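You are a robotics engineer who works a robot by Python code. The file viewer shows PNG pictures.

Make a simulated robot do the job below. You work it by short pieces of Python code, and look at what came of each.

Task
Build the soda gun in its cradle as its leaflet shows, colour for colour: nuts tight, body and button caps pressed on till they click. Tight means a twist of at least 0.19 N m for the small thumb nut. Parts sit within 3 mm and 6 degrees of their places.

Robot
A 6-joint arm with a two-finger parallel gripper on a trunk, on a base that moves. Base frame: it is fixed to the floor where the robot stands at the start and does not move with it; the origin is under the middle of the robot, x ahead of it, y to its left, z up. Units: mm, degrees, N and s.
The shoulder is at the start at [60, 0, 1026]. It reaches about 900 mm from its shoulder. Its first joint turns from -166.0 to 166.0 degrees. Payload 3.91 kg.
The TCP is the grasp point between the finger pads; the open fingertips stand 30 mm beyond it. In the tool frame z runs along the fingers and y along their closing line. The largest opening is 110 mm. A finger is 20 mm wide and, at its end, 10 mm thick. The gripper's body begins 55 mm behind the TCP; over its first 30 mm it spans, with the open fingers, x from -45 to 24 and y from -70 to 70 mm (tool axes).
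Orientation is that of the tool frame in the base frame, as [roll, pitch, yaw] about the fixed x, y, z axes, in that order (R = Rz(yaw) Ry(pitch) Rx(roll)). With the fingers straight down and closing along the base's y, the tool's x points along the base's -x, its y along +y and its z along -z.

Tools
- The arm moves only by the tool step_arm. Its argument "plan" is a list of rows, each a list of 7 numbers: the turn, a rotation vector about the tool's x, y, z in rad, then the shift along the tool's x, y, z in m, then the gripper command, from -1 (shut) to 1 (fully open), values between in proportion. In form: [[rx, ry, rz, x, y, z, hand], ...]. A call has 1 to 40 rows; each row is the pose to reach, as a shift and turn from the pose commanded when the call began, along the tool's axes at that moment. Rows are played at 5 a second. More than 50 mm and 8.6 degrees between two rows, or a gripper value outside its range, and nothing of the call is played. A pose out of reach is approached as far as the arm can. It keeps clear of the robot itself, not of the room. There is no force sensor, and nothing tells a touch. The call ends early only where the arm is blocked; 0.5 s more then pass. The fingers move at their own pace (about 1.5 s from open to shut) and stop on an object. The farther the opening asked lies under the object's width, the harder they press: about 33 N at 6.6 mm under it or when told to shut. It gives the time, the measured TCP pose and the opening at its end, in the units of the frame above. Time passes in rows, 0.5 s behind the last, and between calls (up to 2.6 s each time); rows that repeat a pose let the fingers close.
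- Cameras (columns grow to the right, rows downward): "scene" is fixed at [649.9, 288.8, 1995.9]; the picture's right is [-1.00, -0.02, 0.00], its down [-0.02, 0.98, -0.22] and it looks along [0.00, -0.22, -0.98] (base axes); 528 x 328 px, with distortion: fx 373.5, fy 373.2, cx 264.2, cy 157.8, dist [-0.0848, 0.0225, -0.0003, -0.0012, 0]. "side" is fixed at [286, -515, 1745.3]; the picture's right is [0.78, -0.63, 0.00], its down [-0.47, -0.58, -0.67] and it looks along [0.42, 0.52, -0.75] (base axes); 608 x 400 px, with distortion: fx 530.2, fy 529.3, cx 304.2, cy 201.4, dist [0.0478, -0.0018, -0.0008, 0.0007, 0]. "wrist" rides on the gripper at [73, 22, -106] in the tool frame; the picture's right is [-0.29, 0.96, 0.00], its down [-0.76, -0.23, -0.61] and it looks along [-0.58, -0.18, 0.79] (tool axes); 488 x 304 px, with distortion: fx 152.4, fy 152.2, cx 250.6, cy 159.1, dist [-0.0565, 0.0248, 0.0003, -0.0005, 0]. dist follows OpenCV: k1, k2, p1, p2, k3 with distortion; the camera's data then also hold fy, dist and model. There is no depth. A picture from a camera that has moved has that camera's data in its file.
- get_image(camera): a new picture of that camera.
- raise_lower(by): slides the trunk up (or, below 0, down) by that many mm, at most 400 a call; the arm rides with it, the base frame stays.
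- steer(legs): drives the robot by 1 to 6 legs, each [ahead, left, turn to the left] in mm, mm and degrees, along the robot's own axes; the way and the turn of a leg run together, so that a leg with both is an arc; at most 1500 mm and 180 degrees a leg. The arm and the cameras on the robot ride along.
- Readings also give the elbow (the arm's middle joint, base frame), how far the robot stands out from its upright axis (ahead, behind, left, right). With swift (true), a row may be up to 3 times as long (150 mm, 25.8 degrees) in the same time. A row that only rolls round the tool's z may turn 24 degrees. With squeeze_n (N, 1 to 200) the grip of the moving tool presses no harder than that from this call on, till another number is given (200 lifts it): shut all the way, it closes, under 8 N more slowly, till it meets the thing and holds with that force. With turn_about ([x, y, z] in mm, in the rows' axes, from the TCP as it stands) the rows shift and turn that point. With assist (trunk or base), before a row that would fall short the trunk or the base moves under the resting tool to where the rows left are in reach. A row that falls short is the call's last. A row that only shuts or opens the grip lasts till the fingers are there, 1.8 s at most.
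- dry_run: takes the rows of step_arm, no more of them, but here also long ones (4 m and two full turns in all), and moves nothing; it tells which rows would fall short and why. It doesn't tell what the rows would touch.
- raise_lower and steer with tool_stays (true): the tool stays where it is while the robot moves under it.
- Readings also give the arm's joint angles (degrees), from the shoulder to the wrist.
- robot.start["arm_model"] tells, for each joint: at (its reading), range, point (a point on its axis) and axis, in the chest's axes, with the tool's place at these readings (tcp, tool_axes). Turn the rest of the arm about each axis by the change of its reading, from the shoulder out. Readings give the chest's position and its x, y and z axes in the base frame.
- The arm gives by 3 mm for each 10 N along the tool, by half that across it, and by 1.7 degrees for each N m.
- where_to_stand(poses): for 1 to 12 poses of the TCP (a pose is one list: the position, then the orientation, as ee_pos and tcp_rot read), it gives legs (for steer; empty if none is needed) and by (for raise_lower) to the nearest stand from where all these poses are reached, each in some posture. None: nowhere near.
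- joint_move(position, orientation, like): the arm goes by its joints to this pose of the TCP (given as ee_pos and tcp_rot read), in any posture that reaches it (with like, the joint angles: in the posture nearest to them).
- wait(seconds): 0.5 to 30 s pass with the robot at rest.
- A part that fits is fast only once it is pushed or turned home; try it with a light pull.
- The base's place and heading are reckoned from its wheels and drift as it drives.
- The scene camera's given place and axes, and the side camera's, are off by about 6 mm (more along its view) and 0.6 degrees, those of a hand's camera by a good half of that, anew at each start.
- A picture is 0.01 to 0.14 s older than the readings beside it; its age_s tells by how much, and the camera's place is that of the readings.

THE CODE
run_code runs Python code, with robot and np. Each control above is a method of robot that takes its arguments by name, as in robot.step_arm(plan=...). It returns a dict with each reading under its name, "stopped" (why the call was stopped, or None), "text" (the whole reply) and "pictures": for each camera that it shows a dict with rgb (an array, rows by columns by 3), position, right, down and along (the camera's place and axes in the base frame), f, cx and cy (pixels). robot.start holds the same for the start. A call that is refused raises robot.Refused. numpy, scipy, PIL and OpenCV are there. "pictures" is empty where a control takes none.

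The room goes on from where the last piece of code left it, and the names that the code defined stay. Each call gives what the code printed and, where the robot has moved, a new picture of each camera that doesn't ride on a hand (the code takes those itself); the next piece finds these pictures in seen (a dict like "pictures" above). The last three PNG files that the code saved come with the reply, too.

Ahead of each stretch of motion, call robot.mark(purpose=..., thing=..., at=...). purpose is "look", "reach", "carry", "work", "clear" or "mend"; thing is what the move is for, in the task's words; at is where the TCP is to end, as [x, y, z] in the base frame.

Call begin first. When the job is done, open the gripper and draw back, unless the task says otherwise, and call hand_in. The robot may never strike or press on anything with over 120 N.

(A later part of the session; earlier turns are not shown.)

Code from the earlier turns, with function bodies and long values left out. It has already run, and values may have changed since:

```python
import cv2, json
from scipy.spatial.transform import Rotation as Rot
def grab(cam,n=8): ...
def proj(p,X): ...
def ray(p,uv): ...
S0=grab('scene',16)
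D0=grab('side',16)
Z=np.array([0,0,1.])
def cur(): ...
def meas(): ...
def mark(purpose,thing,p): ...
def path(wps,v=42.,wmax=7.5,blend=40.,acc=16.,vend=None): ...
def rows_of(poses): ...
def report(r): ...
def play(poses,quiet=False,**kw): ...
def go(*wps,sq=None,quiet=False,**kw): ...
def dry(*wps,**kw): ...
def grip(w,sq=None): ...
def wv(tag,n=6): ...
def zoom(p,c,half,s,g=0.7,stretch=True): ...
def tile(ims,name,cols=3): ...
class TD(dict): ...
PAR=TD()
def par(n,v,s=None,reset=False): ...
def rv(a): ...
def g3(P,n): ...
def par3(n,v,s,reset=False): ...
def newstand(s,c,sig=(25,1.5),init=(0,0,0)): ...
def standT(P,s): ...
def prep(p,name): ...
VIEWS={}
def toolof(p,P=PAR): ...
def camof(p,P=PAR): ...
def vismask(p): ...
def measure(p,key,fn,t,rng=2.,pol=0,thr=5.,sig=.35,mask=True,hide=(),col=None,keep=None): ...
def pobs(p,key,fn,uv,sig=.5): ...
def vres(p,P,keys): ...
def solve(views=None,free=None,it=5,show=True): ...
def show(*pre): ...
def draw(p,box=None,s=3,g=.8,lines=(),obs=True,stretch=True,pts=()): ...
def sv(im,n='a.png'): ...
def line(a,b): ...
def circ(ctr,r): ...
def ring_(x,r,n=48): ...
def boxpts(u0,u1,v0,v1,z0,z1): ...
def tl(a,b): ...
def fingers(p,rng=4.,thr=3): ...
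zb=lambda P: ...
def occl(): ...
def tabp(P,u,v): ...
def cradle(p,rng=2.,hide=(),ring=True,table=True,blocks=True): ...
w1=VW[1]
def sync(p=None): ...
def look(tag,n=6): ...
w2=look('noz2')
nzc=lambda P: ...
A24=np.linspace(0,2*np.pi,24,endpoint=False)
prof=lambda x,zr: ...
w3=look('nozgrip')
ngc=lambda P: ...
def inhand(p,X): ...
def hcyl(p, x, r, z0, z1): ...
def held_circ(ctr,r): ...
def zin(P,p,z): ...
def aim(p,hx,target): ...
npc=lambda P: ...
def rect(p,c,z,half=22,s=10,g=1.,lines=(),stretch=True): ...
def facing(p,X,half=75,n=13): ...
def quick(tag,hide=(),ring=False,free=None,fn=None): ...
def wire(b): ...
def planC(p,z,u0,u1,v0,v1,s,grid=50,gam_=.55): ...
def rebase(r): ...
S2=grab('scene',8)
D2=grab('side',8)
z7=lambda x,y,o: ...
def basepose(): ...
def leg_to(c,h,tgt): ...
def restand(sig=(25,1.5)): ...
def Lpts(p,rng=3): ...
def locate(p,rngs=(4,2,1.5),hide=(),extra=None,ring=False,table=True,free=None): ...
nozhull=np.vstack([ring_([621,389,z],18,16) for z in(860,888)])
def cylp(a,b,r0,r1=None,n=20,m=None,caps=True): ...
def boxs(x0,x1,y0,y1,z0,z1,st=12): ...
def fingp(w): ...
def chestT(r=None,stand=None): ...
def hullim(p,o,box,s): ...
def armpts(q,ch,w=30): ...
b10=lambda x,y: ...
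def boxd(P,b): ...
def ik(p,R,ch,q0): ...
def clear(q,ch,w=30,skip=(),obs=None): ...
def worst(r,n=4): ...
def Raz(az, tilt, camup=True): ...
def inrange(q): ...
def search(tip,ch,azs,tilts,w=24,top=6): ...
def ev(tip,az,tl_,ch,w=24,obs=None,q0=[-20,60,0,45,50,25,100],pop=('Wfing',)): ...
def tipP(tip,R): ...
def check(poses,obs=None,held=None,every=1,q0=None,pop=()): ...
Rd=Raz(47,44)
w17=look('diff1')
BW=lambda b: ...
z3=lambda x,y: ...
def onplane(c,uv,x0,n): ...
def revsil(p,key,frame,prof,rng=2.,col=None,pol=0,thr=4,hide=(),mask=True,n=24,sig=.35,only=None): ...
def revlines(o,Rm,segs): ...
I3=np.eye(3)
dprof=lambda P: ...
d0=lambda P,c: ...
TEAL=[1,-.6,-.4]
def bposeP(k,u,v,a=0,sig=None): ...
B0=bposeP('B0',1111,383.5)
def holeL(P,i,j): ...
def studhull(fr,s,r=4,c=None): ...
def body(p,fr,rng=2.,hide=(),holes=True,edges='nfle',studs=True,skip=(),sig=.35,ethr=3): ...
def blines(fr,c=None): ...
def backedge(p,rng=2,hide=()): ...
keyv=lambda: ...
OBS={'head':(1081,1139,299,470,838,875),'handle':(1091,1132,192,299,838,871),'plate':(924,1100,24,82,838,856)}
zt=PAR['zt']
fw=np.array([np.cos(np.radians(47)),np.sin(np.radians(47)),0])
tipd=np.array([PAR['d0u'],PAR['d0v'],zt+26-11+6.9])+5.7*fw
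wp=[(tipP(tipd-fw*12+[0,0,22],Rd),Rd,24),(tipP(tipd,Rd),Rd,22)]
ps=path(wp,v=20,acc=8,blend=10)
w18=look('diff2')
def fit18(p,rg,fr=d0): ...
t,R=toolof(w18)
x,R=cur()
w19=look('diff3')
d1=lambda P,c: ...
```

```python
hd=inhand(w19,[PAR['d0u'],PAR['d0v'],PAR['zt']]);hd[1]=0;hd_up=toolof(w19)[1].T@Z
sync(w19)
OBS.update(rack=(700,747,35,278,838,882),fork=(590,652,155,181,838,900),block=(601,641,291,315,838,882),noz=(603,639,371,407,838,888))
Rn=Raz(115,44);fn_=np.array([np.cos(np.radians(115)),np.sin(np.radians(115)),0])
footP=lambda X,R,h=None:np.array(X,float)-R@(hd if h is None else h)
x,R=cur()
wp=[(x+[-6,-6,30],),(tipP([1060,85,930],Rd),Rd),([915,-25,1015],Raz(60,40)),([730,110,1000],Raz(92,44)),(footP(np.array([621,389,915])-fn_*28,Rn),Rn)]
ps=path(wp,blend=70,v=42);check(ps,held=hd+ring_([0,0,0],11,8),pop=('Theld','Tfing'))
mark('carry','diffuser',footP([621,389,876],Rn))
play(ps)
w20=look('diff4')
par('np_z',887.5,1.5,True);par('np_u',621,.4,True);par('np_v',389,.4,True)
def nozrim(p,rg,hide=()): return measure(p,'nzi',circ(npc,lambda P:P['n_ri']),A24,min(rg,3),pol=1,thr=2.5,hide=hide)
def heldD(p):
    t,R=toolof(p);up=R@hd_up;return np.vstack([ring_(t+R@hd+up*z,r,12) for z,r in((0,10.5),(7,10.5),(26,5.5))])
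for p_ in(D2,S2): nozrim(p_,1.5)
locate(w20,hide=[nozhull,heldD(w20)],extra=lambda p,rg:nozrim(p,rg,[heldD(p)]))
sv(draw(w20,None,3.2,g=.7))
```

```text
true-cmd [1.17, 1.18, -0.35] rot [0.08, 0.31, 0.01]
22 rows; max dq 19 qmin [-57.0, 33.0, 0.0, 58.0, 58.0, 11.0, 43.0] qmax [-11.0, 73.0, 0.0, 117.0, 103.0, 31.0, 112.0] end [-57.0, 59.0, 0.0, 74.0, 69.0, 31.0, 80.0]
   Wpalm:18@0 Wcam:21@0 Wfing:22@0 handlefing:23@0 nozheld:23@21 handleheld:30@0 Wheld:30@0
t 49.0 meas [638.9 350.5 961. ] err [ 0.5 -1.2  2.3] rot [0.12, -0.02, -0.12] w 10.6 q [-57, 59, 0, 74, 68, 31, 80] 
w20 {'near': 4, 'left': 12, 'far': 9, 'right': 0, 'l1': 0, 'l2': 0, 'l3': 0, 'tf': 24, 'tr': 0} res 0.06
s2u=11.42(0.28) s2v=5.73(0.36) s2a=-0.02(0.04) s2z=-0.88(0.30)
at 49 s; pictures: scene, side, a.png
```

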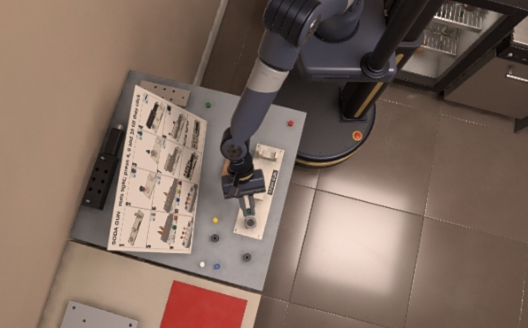

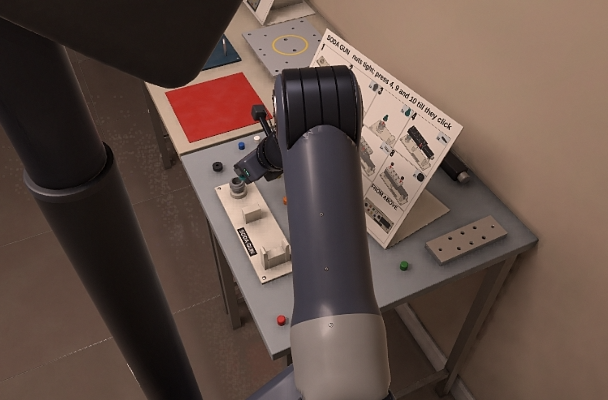

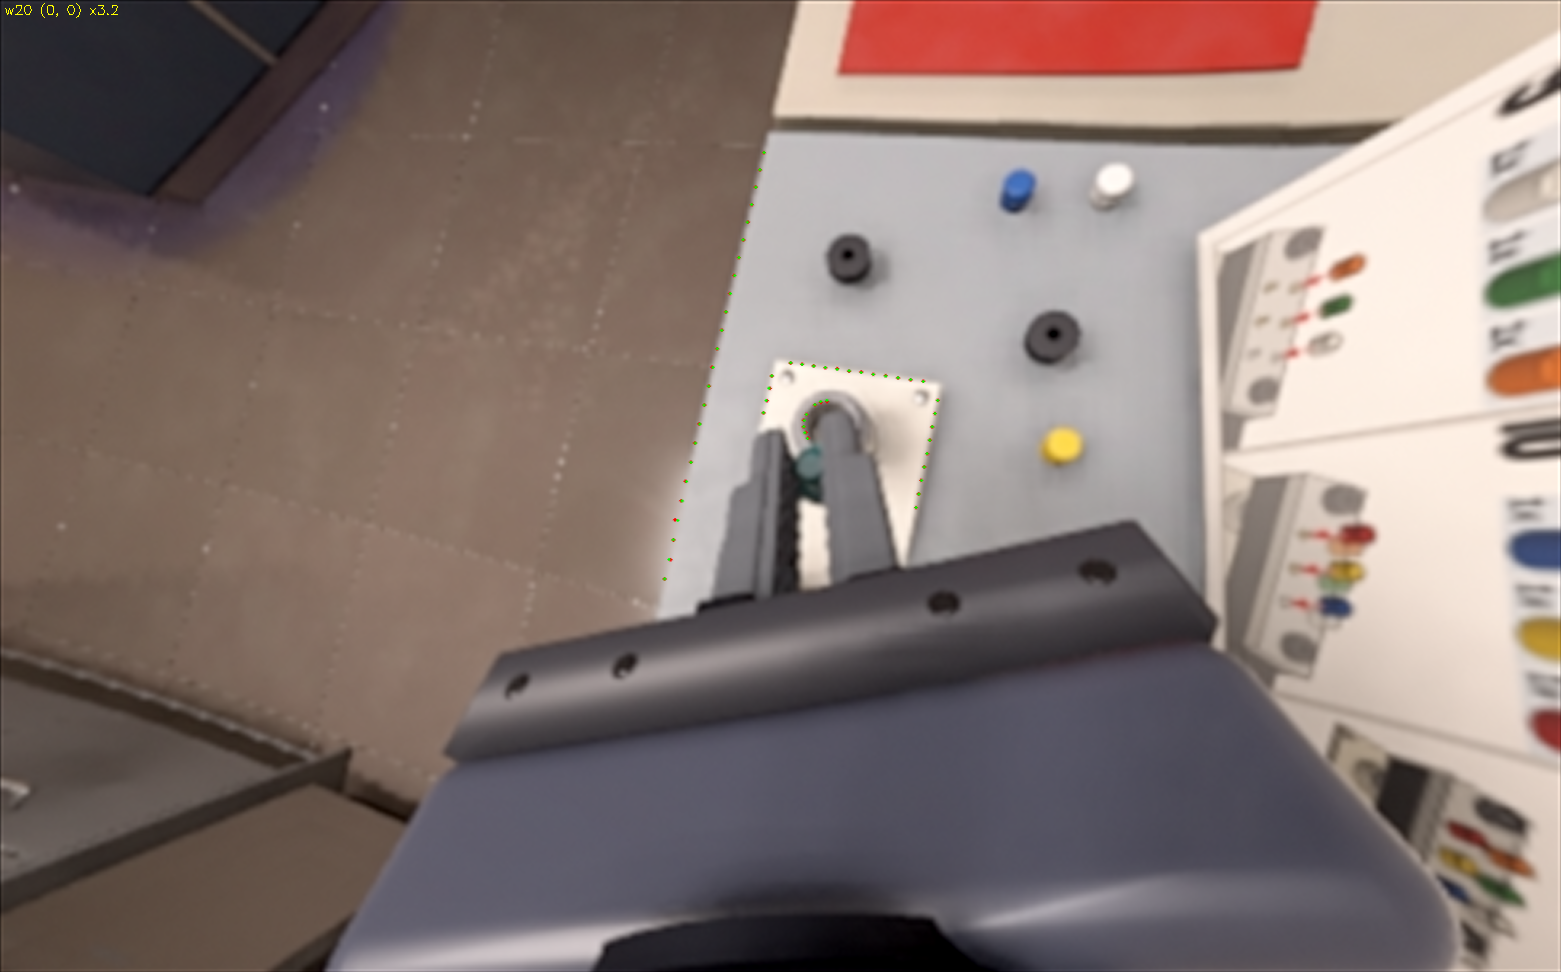

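```python
solve(keyv(),it=2);show('np','zt','he')
hd=inhand(w19,[PAR['d0u'],PAR['d0v'],PAR['zt']]);print(hd);hd[1]=0
tg=np.array(npc(PAR))
a=aim(w20,hd,tg+[0,0,3.5])
go((a+[0,0,10],),(a,),v=16,acc=8,blend=12)
w21=look('diff5');locate(w21,hide=[nozhull,heldD(w21)])
t,R=toolof(w21);print('foot',(t+R@hd).round(2).tolist(),'rim',tg.round(2).tolist())
D5=prep(grab('side',10),'D5');S5=prep(grab('scene',10),'S5')
up=R@hd_up;Rm=np.array([np.cross([0,1,0],up),[0,1,0],up]).T
L=revlines(t+R@hd,Rm,dprof(PAR))[:1]+[ring_(tg,11),ring_(tg-[0,0,9],17.5)]
tile([draw(w21,(tg,24,24),10,lines=L),draw(D5,(tg,15,15),16,lines=L),draw(S5,(tg,12,12),20,lines=L),draw(w21,(tg,24,24),10,obs=False),draw(D5,(tg,15,15),16),draw(S5,(tg,12,12),20)],'a.png')
```

```text
S0:0.13/452 D0:0.11/394 w1:0.12/179 w0:0.11/33 w2:0.09/135 w3:0.10/108 w4:0.11/205 w5:0.10/147 w13:0.09/136 S2:0.18/24 D2:0.07/24 w15:0.12/120 w16:0.20/176 w17:0.18/241 w18:0.10/157 w19:0.09/130 w20:0.07/57
hetx=5.72(0.28) hety=-0.35(0.18) hetz=-5.05(0.65) herx=0.22(0.06) hery=0.04(0.06) herz=-0.17(0.06) zt=838.86(0.79) np_u=621.03(0.21) np_v=388.84(0.28) np_z=887.64(0.80)
[-20.8   0.7  40.6]
true-cmd [-0.28, -0.91, 3.27] rot [0.06, -0.04, -0.06]
t 50.3 meas [626.  377.  934.1] err [-0.6  0.2 -0.7] rot [-0.12, 0.02, 0.02] w 10.6 q [-59, 65, 0, 68, 68, 30, 82] 
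w21 {'near': 1, 'left': 10, 'far': 7, 'right': 0, 'l1': 0, 'l2': 0, 'l3': 0, 'tf': 22, 'tr': 0} res 0.11
s2u=10.90(0.25) s2v=5.51(0.30) s2a=0.01(0.04) s2z=-0.85(0.28)
foot [620.11, 389.06, 887.4] rim [621.03, 388.84, 887.64]
at 50 s; pictures: scene, side, a.png
```

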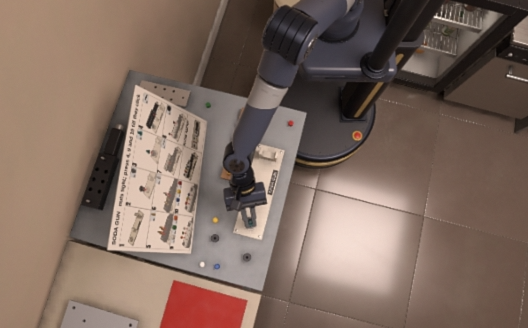

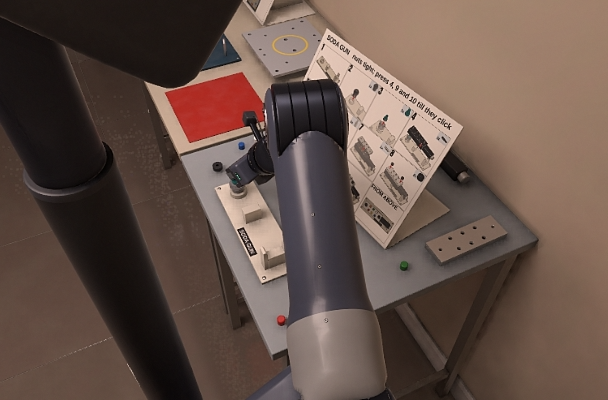

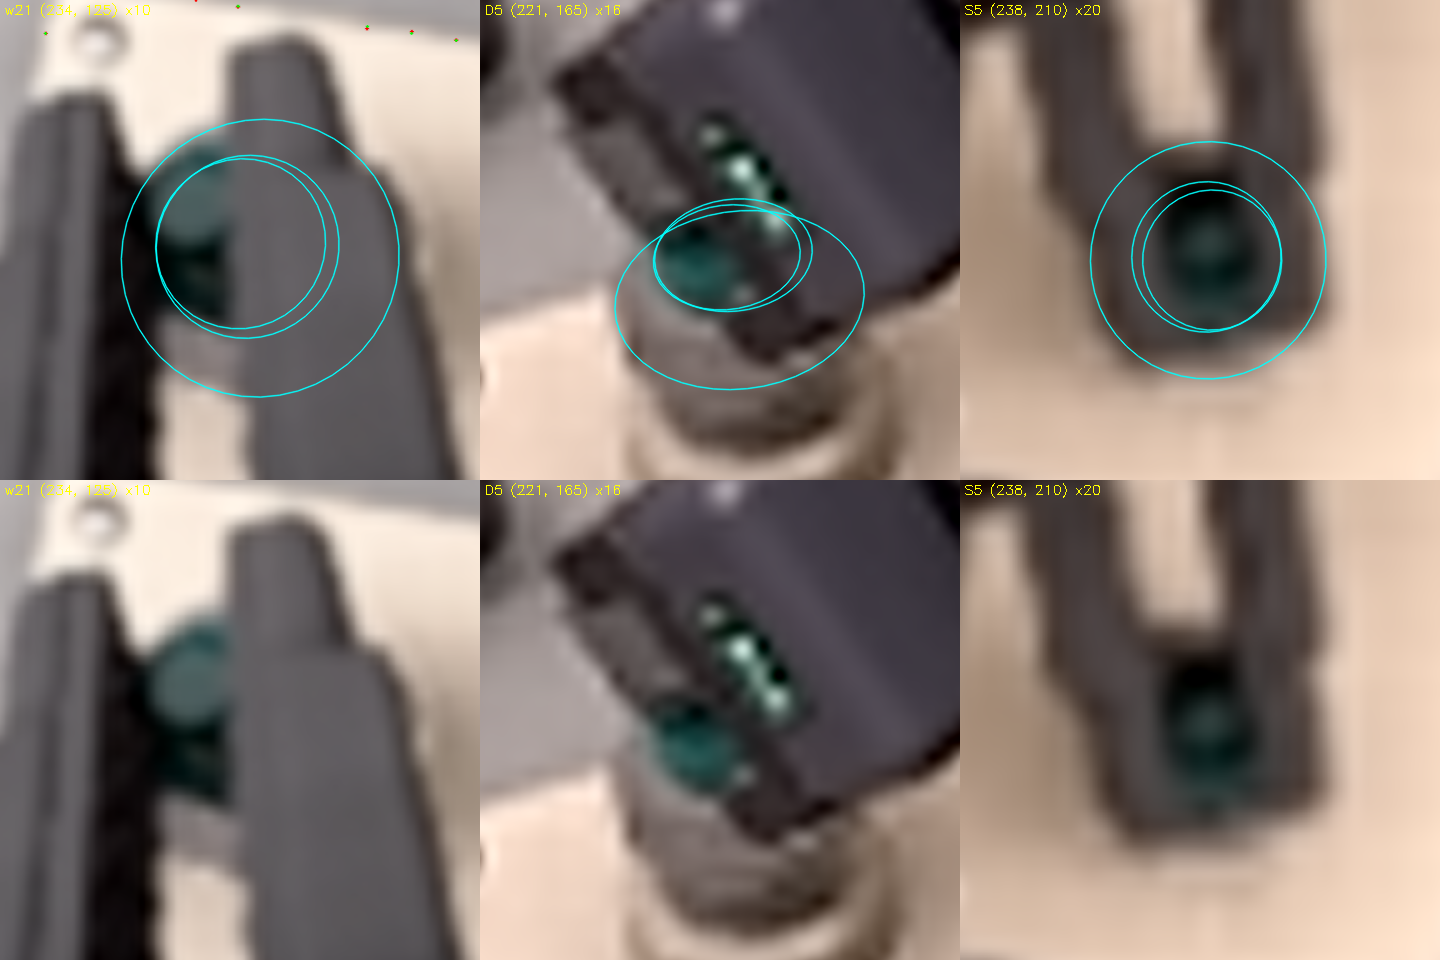

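```python
a=aim(w21,hd,tg+[0.1,0,0]);R=cur()[1]
play([(a+[0,0,1.2],R,0),(a+[0,0,-1],R,0),(a+[0,0,-4],R,0),(a+[0,0,-6],R,0)])
def foot(p,h):
    t,R=toolof(p);return (t+R@h).round(2).tolist()
w22=quick('diff6',[lambda p:nozhull,heldD]);print('foot',foot(w22,hd))
D6=prep(grab('side',10),'D6')
tile([draw(w22,(tg,24,24),10,obs=False),draw(D6,(tg,15,15),16)],'a.png')
```

```text
true-cmd [-1.01, -0.35, -0.56] rot [-0.1, 0.01, -0.01]
t 51.3 meas [626.5 375.6 925.5] err [-0.2 -1.3  0.1] rot [-0.0, -0.0, -0.15] w 10.6 q [-59, 65, 0, 67, 69, 30, 81] 
w22 tool [626.16, 377.2, 925.99] res 0.10 n 40
foot [620.58, 389.2, 882.3]
at 51 s; pictures: scene, side, a.png
```

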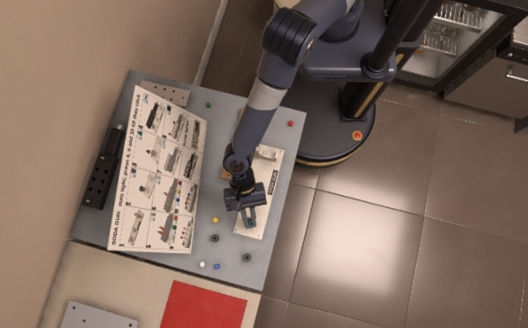

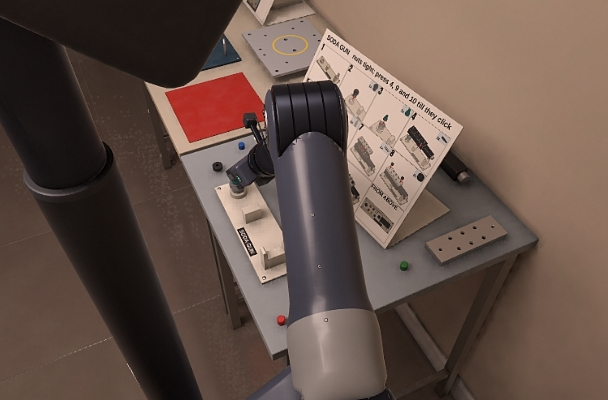

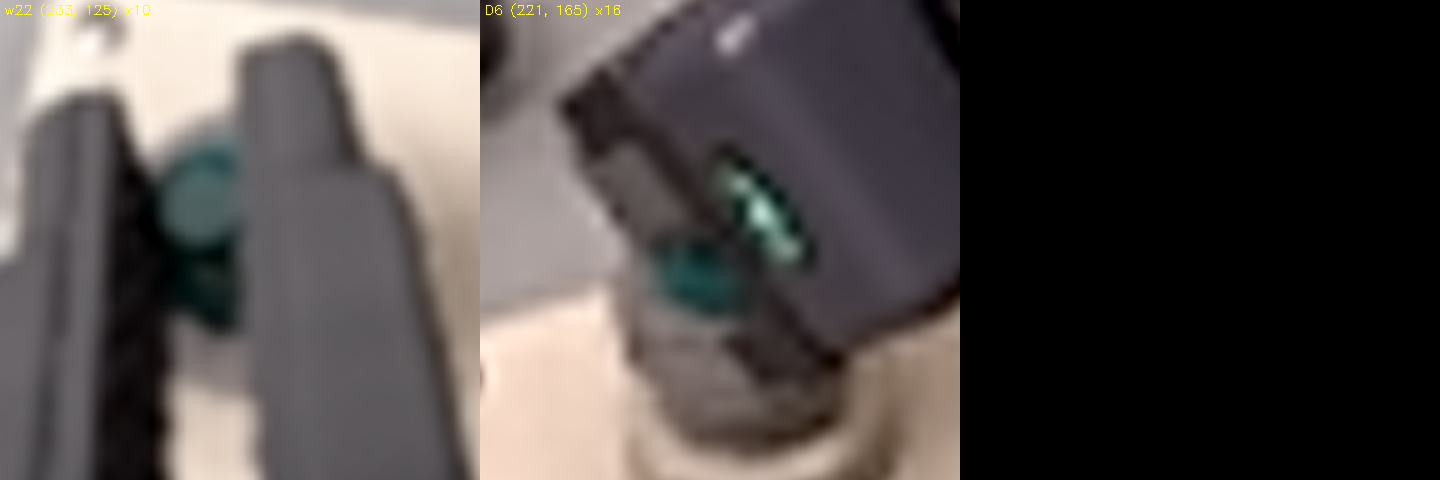

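```python
x,R=cur()
play([(x+[0,-.2,-3.5],R,0),(x+[0,-.2,-7],R,0)])
w23=quick('diff7',[lambda p:nozhull,heldD]);print('foot',foot(w23,hd),'corner',foot(w23,[-10,0,30]))
xn=np.array(nzc(PAR));xg=np.array(ngc(PAR))
tile([draw(p_,(x_-[0,0,5],16,16),15,g=.4,obs=False,lines=[ring_(x_-[0,0,d],r)for d,r in((14,11),(14,8))]) for p_,x_ in((w1,xn),(w2,xn),(w3,xg))],'a.png')
```

```text
t 52.0 meas [625.5 377.3 916.9] err [-1.2  0.5 -1.5] rot [-0.0, -0.0, -0.15] w 10.6 q [-59, 66, 0, 67, 70, 30, 80] 
w23 tool [626.33, 377.44, 918.09] res 0.07 n 45
foot [620.7, 389.41, 874.39] corner [620.54, 389.8, 889.56]
at 52 s; pictures: scene, side, a.png
```

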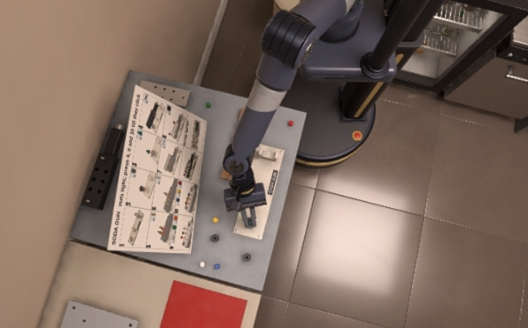

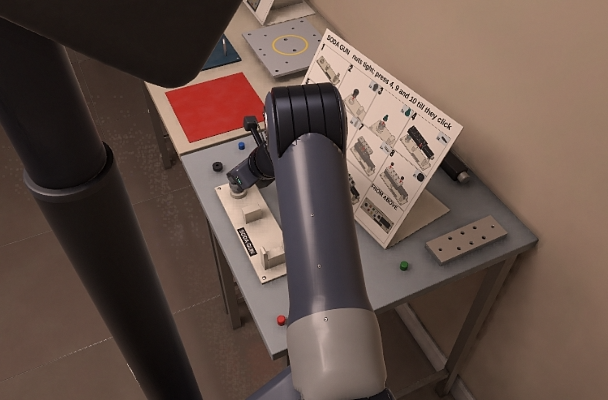

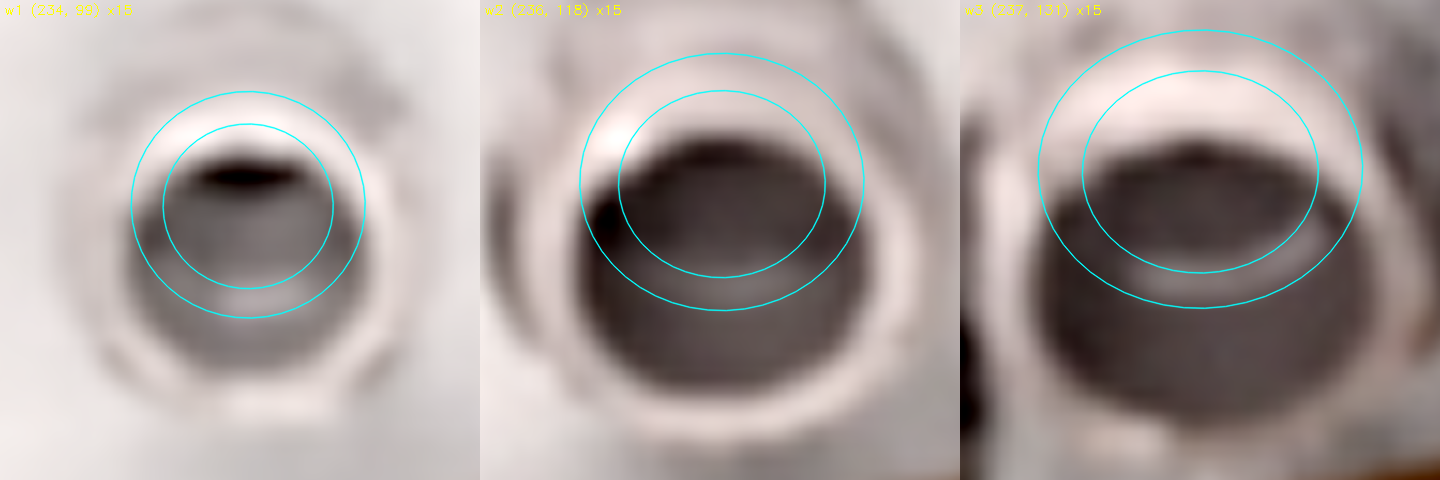

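```python
def studX(fr,s,z): o,Rm=fr(PAR,None);return o+Rm@[0,s*PAR['b_sy'],z]
print(studX(B0,-1,0),studX(B0,-1,PAR['b_sh']))
CH=chestT()
res=[]
for a in(61,63,65,67,69):
    for t in(58,61,64,67,70,73):
        R=Raz(a,t);tip=studX(B0,-1,16)+R[:,2]*7
        res.append(ev(tip,a,t,CH,18,q0=[-25,88,0,32,99,24,68],pop=()))
for x in sorted(res,key=lambda a:-a[0])[:6]: print(round(x[0]),*x[1:])
```

```text
[1109.7  316.   875.1] [1109.7  316.   902.9]
12 67 64 [-25, 89, 0, 30, 91, 25, 76] Lfore:12 Wpalm:13 Lpalm:14 handleblock:22
12 67 67 [-25, 89, 0, 31, 100, 27, 67] Lpalm:12 Wpalm:15 Lfore:16 handleblock:17
12 69 67 [-24, 90, 0, 29, 96, 29, 70] Wpalm:12 handleblock:16 Lpalm:16 Lfore:21
11 69 64 [-24, 90, 0, 29, 88, 27, 78] Wpalm:11 Lfore:17 Lpalm:18 handleblock:21
10 69 70 [-24, 91, 0, 30, 104, 30, 62] handleblock:10 Wpalm:13 Lpalm:15 handlepalm:24
10 67 70 [-24, 90, 0, 32, 108, 28, 59] Lpalm:10 handleblock:12 Wpalm:16 Lfore:20
at 52 s; pictures: none, as the robot has not moved
```

```python
res=[]
for dep in(4,9,14):
  for zz in(14,19):
    for a in(65,67,69):
        for t in(63,66,69):
            R=Raz(a,t);tip=studX(B0,-1,zz)+R[:,2]*dep
            res.append(ev(tip,a,t,CH,16,q0=[-25,88,0,32,99,24,68],pop=())+(dep,zz))
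for x in sorted(res,key=lambda a:-a[0])[:8]: print(round(x[0]),*x[1:])
```

```text
13 67 66 [-25, 89, 0, 30, 96, 26, 71] Lfore:13 Wpalm:13 Lpalm:14 handleblock:20 9 19
13 69 69 [-24, 90, 0, 31, 102, 30, 64] Wpalm:13 handleblock:16 Lpalm:17 Lfore:24 4 19
13 67 66 [-25, 88, 0, 33, 98, 26, 69] Lpalm:13 Wpalm:15 Lfore:15 handleblock:23 4 19
12 67 69 [-25, 91, 0, 29, 103, 27, 65] Lpalm:12 Wpalm:13 handleblock:13 Lfore:15 14 19
12 69 66 [-24, 90, 0, 30, 95, 28, 71] Wpalm:12 Lpalm:17 handleblock:17 Lfore:21 4 14
12 69 66 [-24, 89, 0, 31, 94, 28, 71] Wpalm:12 Lpalm:18 Lfore:21 handleblock:22 4 19
12 67 63 [-25, 88, 0, 31, 89, 25, 78] Lfore:12 Lpalm:14 Wpalm:14 handleblock:23 4 14
12 67 66 [-25, 90, 0, 30, 96, 26, 71] Lpalm:12 Wpalm:13 Lfore:14 handleblock:16 9 14
at 52 s; pictures: none, as the robot has not moved
```

```python
Rs=Raz(67.5,66);fs=np.array([np.cos(np.radians(67.5)),np.sin(np.radians(67.5)),0])
tipS=studX(B0,-1,18)+Rs[:,2]*8
sync()
x,R=cur()
P3=tipP(tipS,Rs);P2=P3-fs*10+[0,-14,3];P1=P2+[-4,-55,14]
wp=[(x+[0,0,28]-fn_*8,R,24),([730,110,1000],Raz(92,48),26),([905,-25,985],Raz(68,58),28),([1045,75,950],Raz(67.5,64),30),(P1,Rs,30)]
ps=path(wp,blend=70,v=44);q=check(ps,pop=('nozfing',))
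check([(P1*(1-t)+P2*t,Rs,30) for t in np.linspace(0,1,5)]+[(P2*(1-t)+P3*t,Rs,30) for t in np.linspace(0,1,4)],q0=q,pop=('headfing',))
print(robot.dry_run(plan=rows_of(ps))['text'])
```

```text
23 rows; max dq 10 qmin [-59.0, 38.0, 0.0, 51.0, 69.0, 27.0, 21.0] qmax [-4.0, 79.0, 0.0, 119.0, 115.0, 47.0, 81.0] end [-19.0, 79.0, 0.0, 51.0, 109.0, 33.0, 52.0]
   Wpalm:21@22 handlefing:27@22 Wfing:27@22 Lpalm:40@22 Wcam:46@22 blockfing:49@2 headfing:54@22
9 rows; max dq 4 qmin [-25.0, 79.0, 0.0, 30.0, 96.0, 26.0, 52.0] qmax [-19.0, 89.0, 0.0, 51.0, 109.0, 33.0, 71.0] end [-25.0, 89.0, 0.0, 30.0, 96.0, 26.0, 71.0]
   handlefing:11@7 Wpalm:13@8 Lpalm:14@8 Lfore:15@8 Wfing:19@8 handleblock:20@8 handlepalm:31@8
every row is in reach
at 52 s; pictures: scene, side
```

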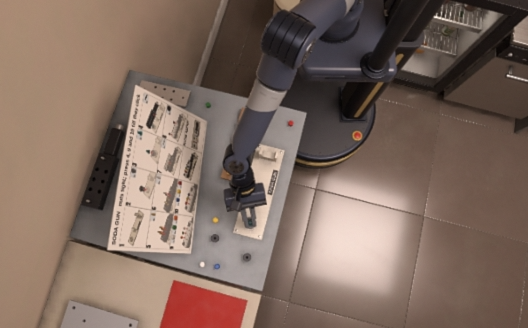

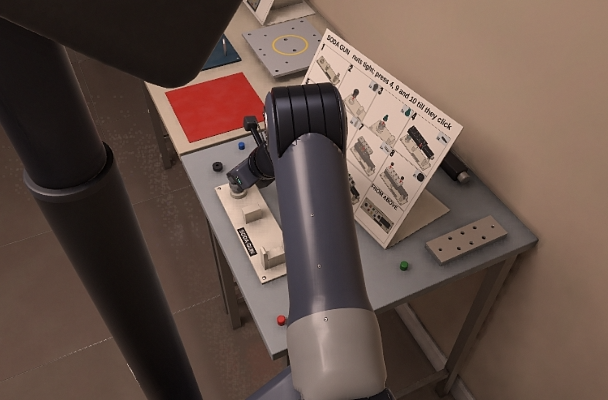

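```python
mark('clear','diffuser',x+[0,0,28])
grip(22)
mark('reach','body',P3)
ps=path(wp,blend=70,v=44,vend=10);play(ps)
w24=look('stud1');D7=prep(grab('side',10),'D7');S7=prep(grab('scene',10),'S7')
for rg in(4,2,1.5): body(w24,B0,rg);solve([w24],lambda k:k.startswith('w24'),show=False)
sync(w24)
sv(draw(w24,None,3.2,g=.55,lines=[np.array([[1157,v,839] for v in range(200,560,20)])]))
dl=revlines(np.array([621,389,887.6-15.5]),I3,dprof(PAR))[2:]
tile([draw(D7,(tg,15,15),16,lines=dl),draw(S7,(tg,12,12),20,lines=dl),draw(D7,(tg,15,15),16)],'b.png')
```

```text
t 52.6 meas [628.1 376.1 918.1] err [ 0.3 -0.9 -0.9] rot [-0.03, 0.07, -0.08] w 22.0 q [-59, 66, 0, 67, 70, 30, 80] 
t 57.5 meas [1093.8  220.3  918.1] err [-0.4  1.1 -1. ] rot [-0.01, 0.23, -0.23] w 30.8 q [-19, 79, 0, 51, 109, 33, 52] 
true-cmd [-0.75, 1.3, -1.47] rot [-0.01, 0.25, -0.17]
at 58 s; pictures: scene, side, a.png, b.png
```

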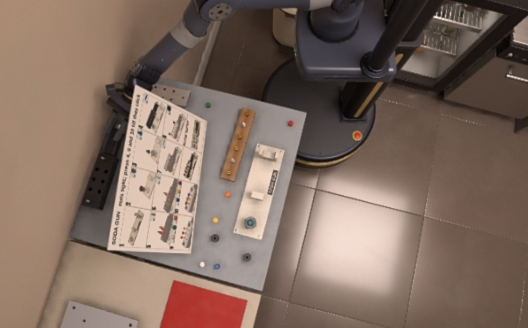

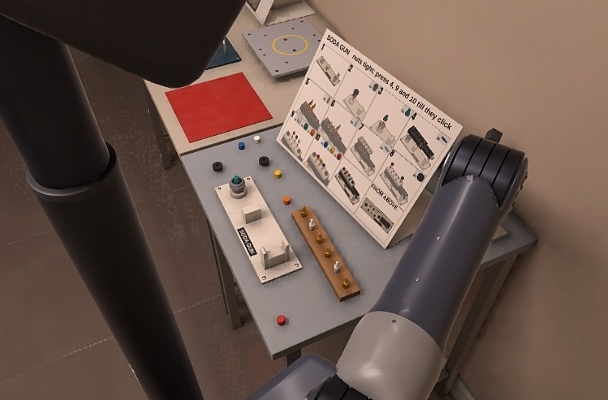

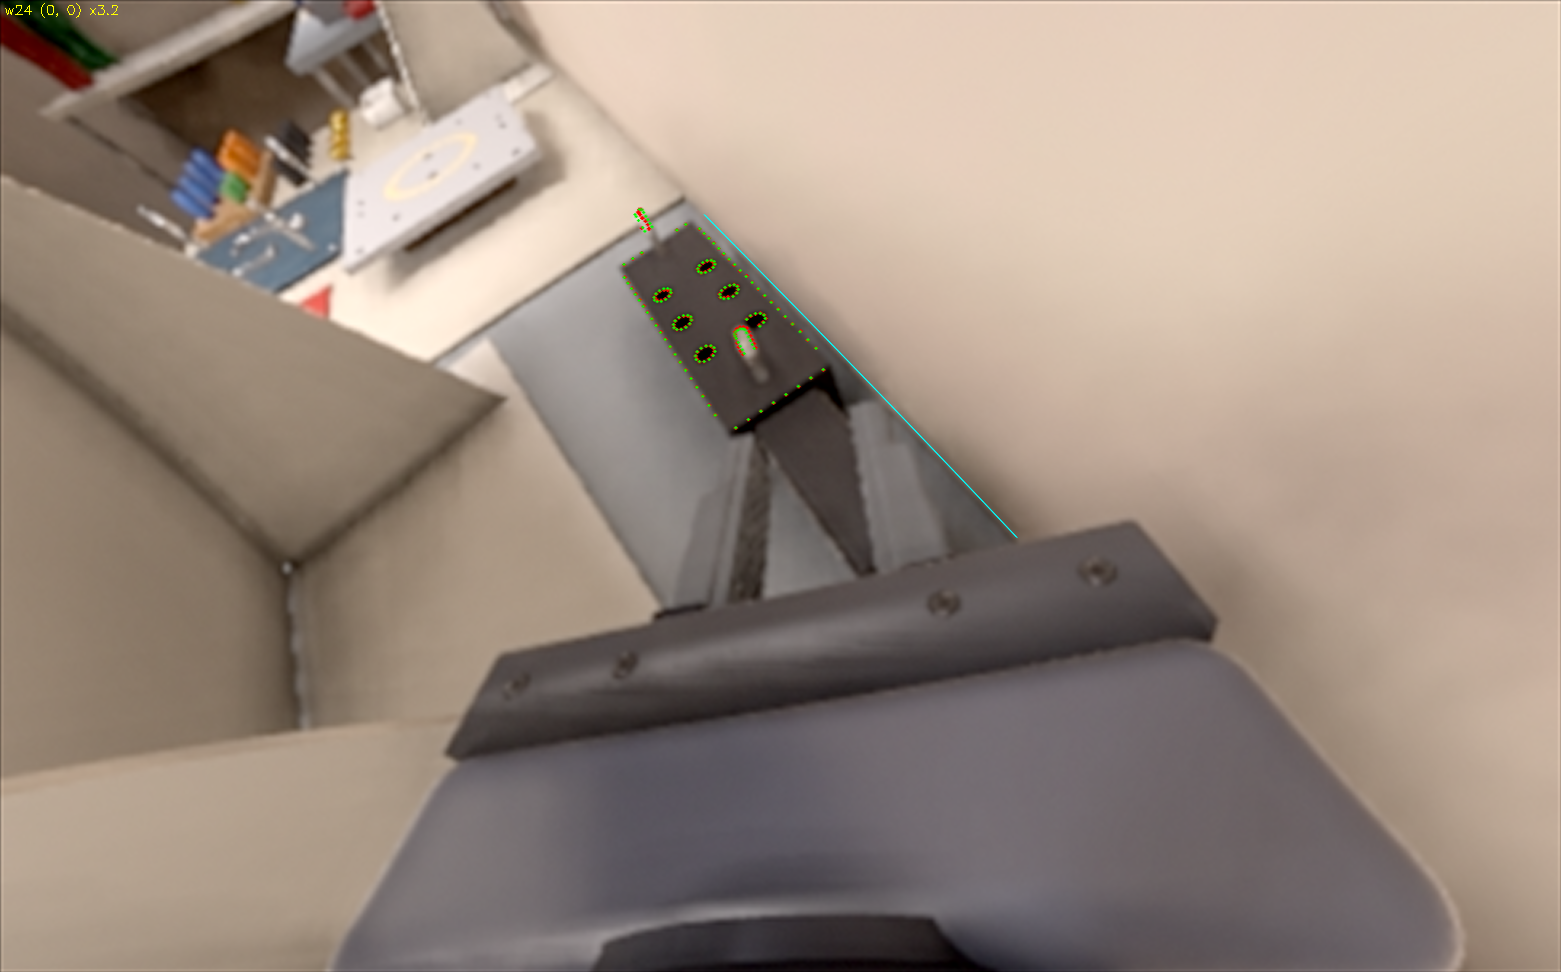

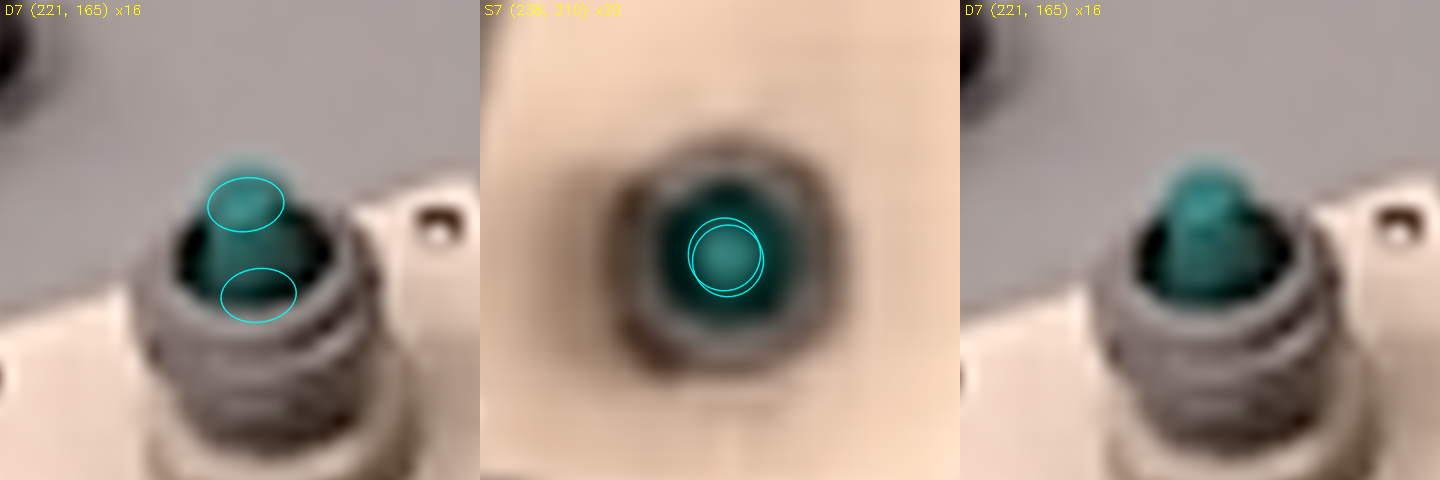

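```python
c1,c2=camof(w17),camof(w24)
n2=np.cross(*ray(c2,[z3(5,778),z3(455,714)]))
pp=[onplane(c1,z3(*a),c2['position'],n2) for a in((595,477),(300,513),(5,560))];print(np.array(pp))
mark('reach','body',P3)
go((P2,Rs,28),(P3,Rs,20),v=18,acc=8,blend=10)
w25=look('stud2')
for rg in(4,2,1.5): body(w25,B0,rg,studs=False);solve([w25],lambda k:k.startswith('w25'),show=False)
print('stud in hand',inhand(w25,studX(B0,-1,18)),inhand(w25,studX(B0,-1,28)))
sv(draw(w25,(250,130,70,60),8,g=.5,lines=blines(B0)))
```

```text
[[1005.9  225.6  837.3]
 [ 976.5  215.5  964.9]
 [ 961.   215.7 1003. ]]
t 59.6 meas [1102.8  298.5  900.4] err [ 0.8  1.  -1.6] rot [-0.15, 0.15, -0.01] w 20.0 q [-24, 89, 0, 30, 95, 26, 72] 
stud in hand [-0.5 -0.5 21.5] [ 8.7 -0.5 17.4]
at 60 s; pictures: scene, side, a.png
```

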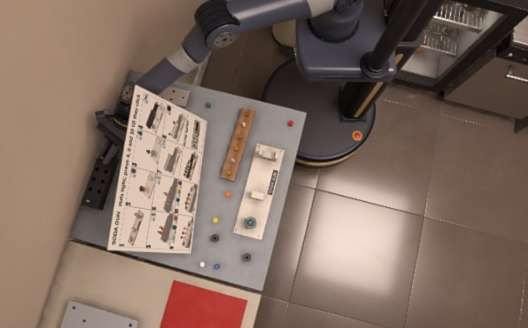

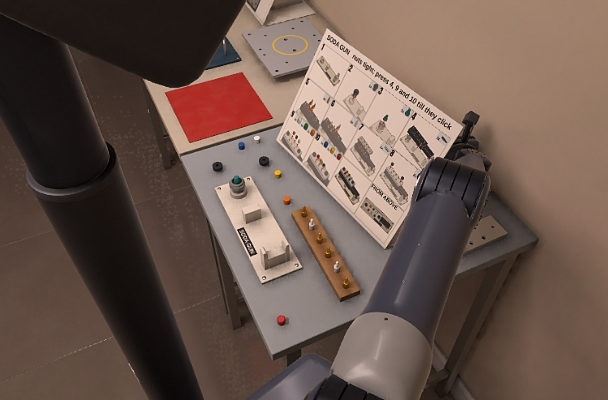

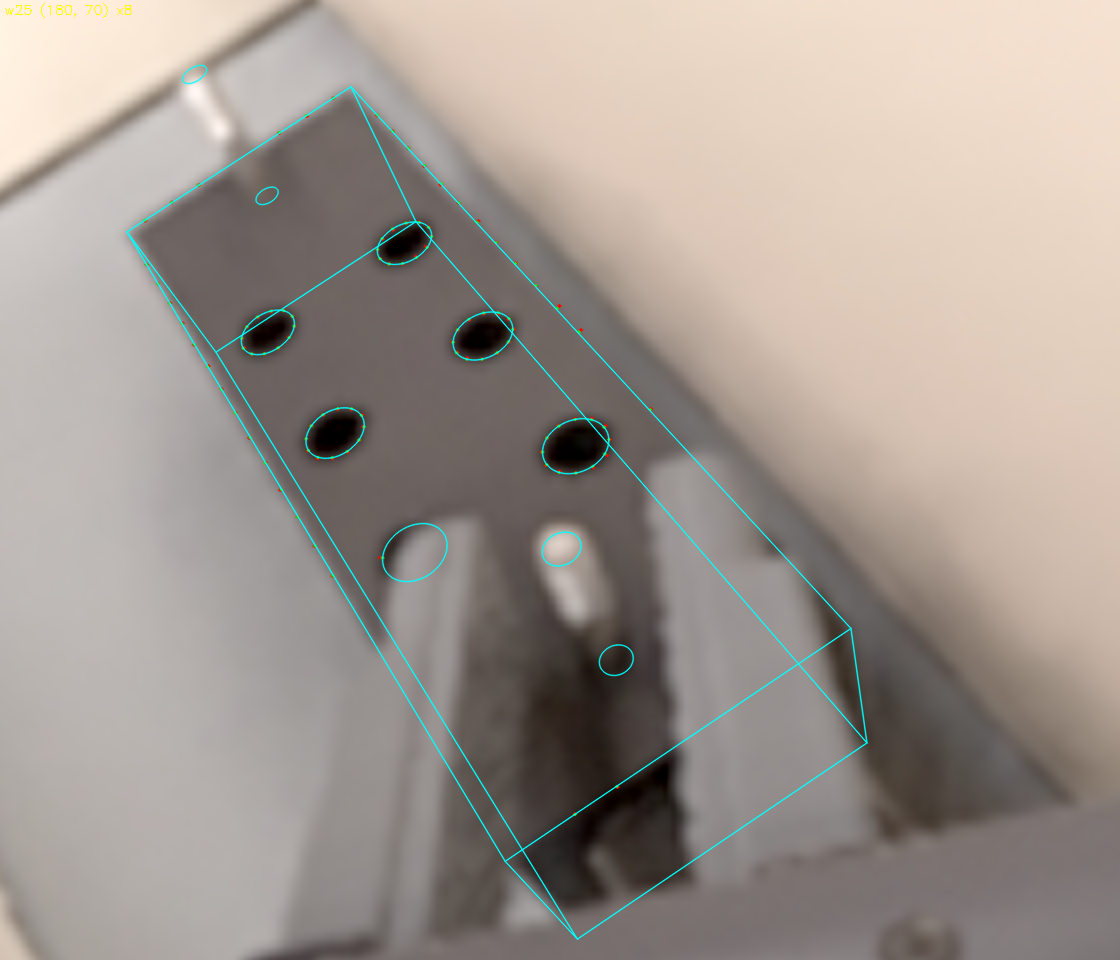

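```python
grip(0)
mark('carry','body',P3+[-33,-100,6])
x,R=cur()
go((x+[0,0,7],),(x+[-3,-22,8],),v=10,acc=5,blend=4)
w26=look('stud3')
def heldframe(k,o,Rm,sig=(3,3)):
    par3(k+'t',[0,0,0],sig[0],True);par3(k+'r',[0,0,0],sig[1],True);o=np.array(o);Rm=np.array(Rm)
    return lambda P,c:(c['t']+c['R']@(o+Rm@g3(P,k+'t')),c['R']@Rm@rv(g3(P,k+'r')))
t,R=toolof(w25);o,Rm=B0(PAR,None)
H1=heldframe('H1',R.T@(o-t),R.T@Rm)
for rg in(4,3,2,1.5): n=body(w26,H1,rg,studs=False);solve([w26],lambda k:k.startswith('H1'),show=False)
show('H1');o,Rm=H1(PAR,camof(w26));print(n,o,np.degrees(Rot.from_matrix(Rm).as_rotvec()),'far end bottom',o+Rm@[0,85,-36],'handle bottom',o+Rm@[0,-172,-36])
sv(draw(w26,(250,130,70,60),8,g=.5,lines=blines(H1,camof(w26))))
```

```text
t 60.2 meas [1101.9  298.   901.4] err [-0.1  0.6 -0.6] rot [0.05, 0.11, 0.08] w 5.1 q [-24, 89, 0, 30, 95, 26, 72] 
t 61.7 meas [1098.9  275.9  907.8] err [-0.1  0.5 -2.2] rot [-0.36, -0.08, -0.05] w 5.2 q [-23, 85, 0, 38, 101, 28, 64] 
H1tx=0.08(0.11) H1ty=-0.69(0.61) H1tz=-0.72(0.57) H1rx=-0.07(0.25) H1ry=-0.02(0.42) H1rz=0.22(0.17)
99 [1105.2  360.6  881.5] [-0.4 -0.2  0.9] far end bottom [1104.   445.4  844.9] handle bottom [1108.2  188.4  846.7]
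at 62 s; pictures: scene, side, a.png
```

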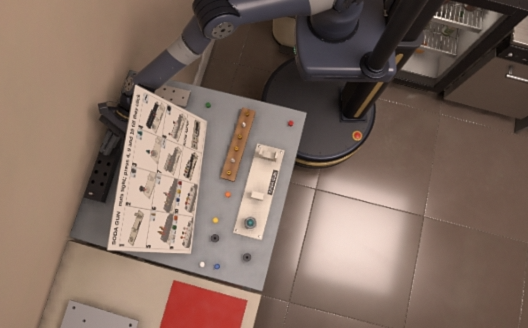

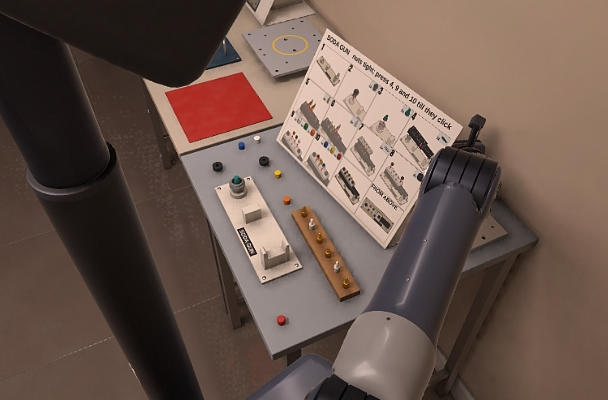

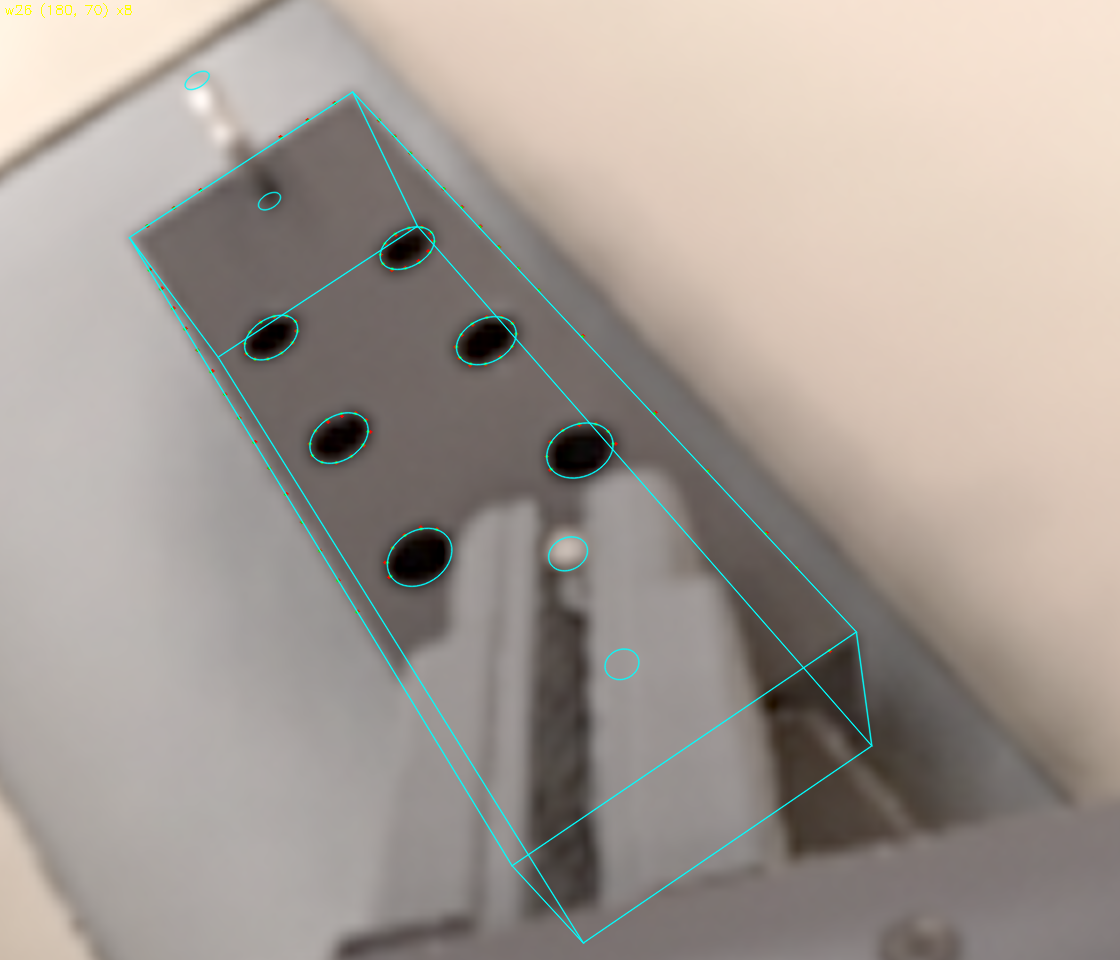

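```python
def bodycloud(): return np.vstack([boxs(-28,28,-85,85,-36,0),boxs(-20,20,-192,-85,-36,-4),[[0,s*69,28] for s in(-1,1)]])
t,R=toolof(w26);o,Rm=H1(PAR,camof(w26));HB=(bodycloud()@Rm.T+o-t)@R
OBS.pop('head');OBS.pop('handle');OBS['green']=(845,867,40,62,838,855)
sync()
x,R=cur();print(x)
wp=[(x+[-8,-90,18],),(x+[-35,-230,55],),([1000,-110,1000],),([850,-165,1030],)]
ps=path(wp,blend=70,v=30,acc=7);q=check(ps,held=HB,pop=('Theld',))
print(robot.dry_run(plan=rows_of(ps))['text'])
chF=(CH[0],np.array([318,280,1145.]))
dF=np.array([318-468.6,280+287.9,0])
for tcp in (ps[-1][0]+dF,np.array([613,234,990.]),np.array([613,234,945.])):
    q,e=ik(tcp,R,chF,q);print(tcp,np.round(q),round(e,1),worst(clear(q,chF,5),6))
```

```text
[1099.8  274.1  911.5]
24 rows; max dq 6 qmin [-23.0, 39.0, 0.0, 39.0, 92.0, 29.0, 15.0] qmax [28.0, 85.0, 0.0, 127.0, 111.0, 65.0, 63.0] end [28.0, 39.0, 0.0, 127.0, 92.0, 65.0, 15.0]
   plateheld:9@4 Wpalm:16@0 Lpalm:21@0 Wheld:22@0 Lfore:32@0 Wfing:36@0 Wcam:41@0
every row is in reach
[ 699.4  402.9 1030. ] [ 28.  39.   0. 127.  92.  65.  16.] 0.0 nozfing:136 nozblock:136 blockblock:138 Lfing:140 nozpalm:142 rackblock:143
[613. 234. 990.] [ 69.  49.   0. 121.  54.  72.  10.] 0.0 forkblock:78 forkpalm:90 forkfing:91 blockfing:92 rackfing:109 forkflange:111
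[613. 234. 945.] [ 69.  58.   0. 118.  56.  68.   4.] 0.0 forkblock:33 forkpalm:45 forkfing:50 blockfing:52 forkflange:69 rackfing:79
at 62 s; pictures: scene, side
```

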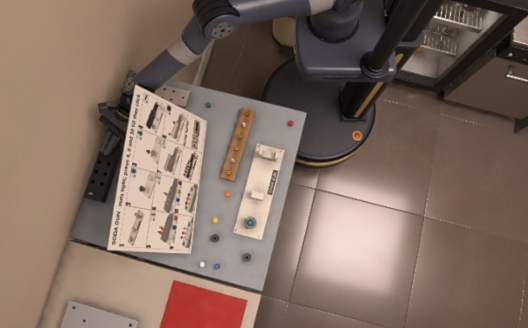

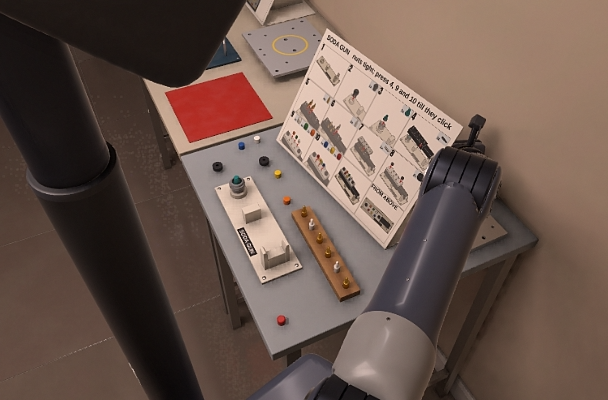

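```python
wp=[(x+[-6,-70,24],),(x+[-25,-170,48],)]
ps=path(wp,blend=40,v=28,acc=7);q=check(ps,held=HB,pop=('Theld',))
mark('carry','body',[850,-165,1030])
play(ps)
w27=look('stud4')
def refit_held(p,k,prev):
    o,Rm=prev(PAR,dict(t=np.zeros(3),R=I3));H=heldframe(k,o,Rm)
    for rg in(3,2,1.5): n=body(p,H,rg,studs=False);solve([p],lambda a:a.startswith(k),show=False)
    show(k);return H
H2=refit_held(w27,'H2',H1)
sv(draw(w27,(250,130,90,70),6,g=.5,lines=blines(H2,camof(w27))))
```

```text
11 rows; max dq 5 qmin [-23.0, 66.0, 0.0, 39.0, 102.0, 29.0, 42.0] qmax [-9.0, 85.0, 0.0, 73.0, 111.0, 43.0, 63.0] end [-9.0, 66.0, 0.0, 73.0, 110.0, 43.0, 42.0]
   Wpalm:16@0 plateheld:20@4 Lpalm:21@0 Wheld:22@0 Lfore:32@0 Wfing:36@0 Wcam:41@0
t 64.3 meas [1075.7  105.4  958.6] err [ 0.9  1.2 -0.9] rot [-0.34, -0.04, 0.04] w 5.2 q [-10, 66, 0, 73, 110, 42, 42] 
H2tx=0.05(0.11) H2ty=0.04(0.60) H2tz=0.01(0.56) H2rx=-0.12(0.25) H2ry=0.44(0.41) H2rz=-0.01(0.17)
at 64 s; pictures: scene, side, a.png
```

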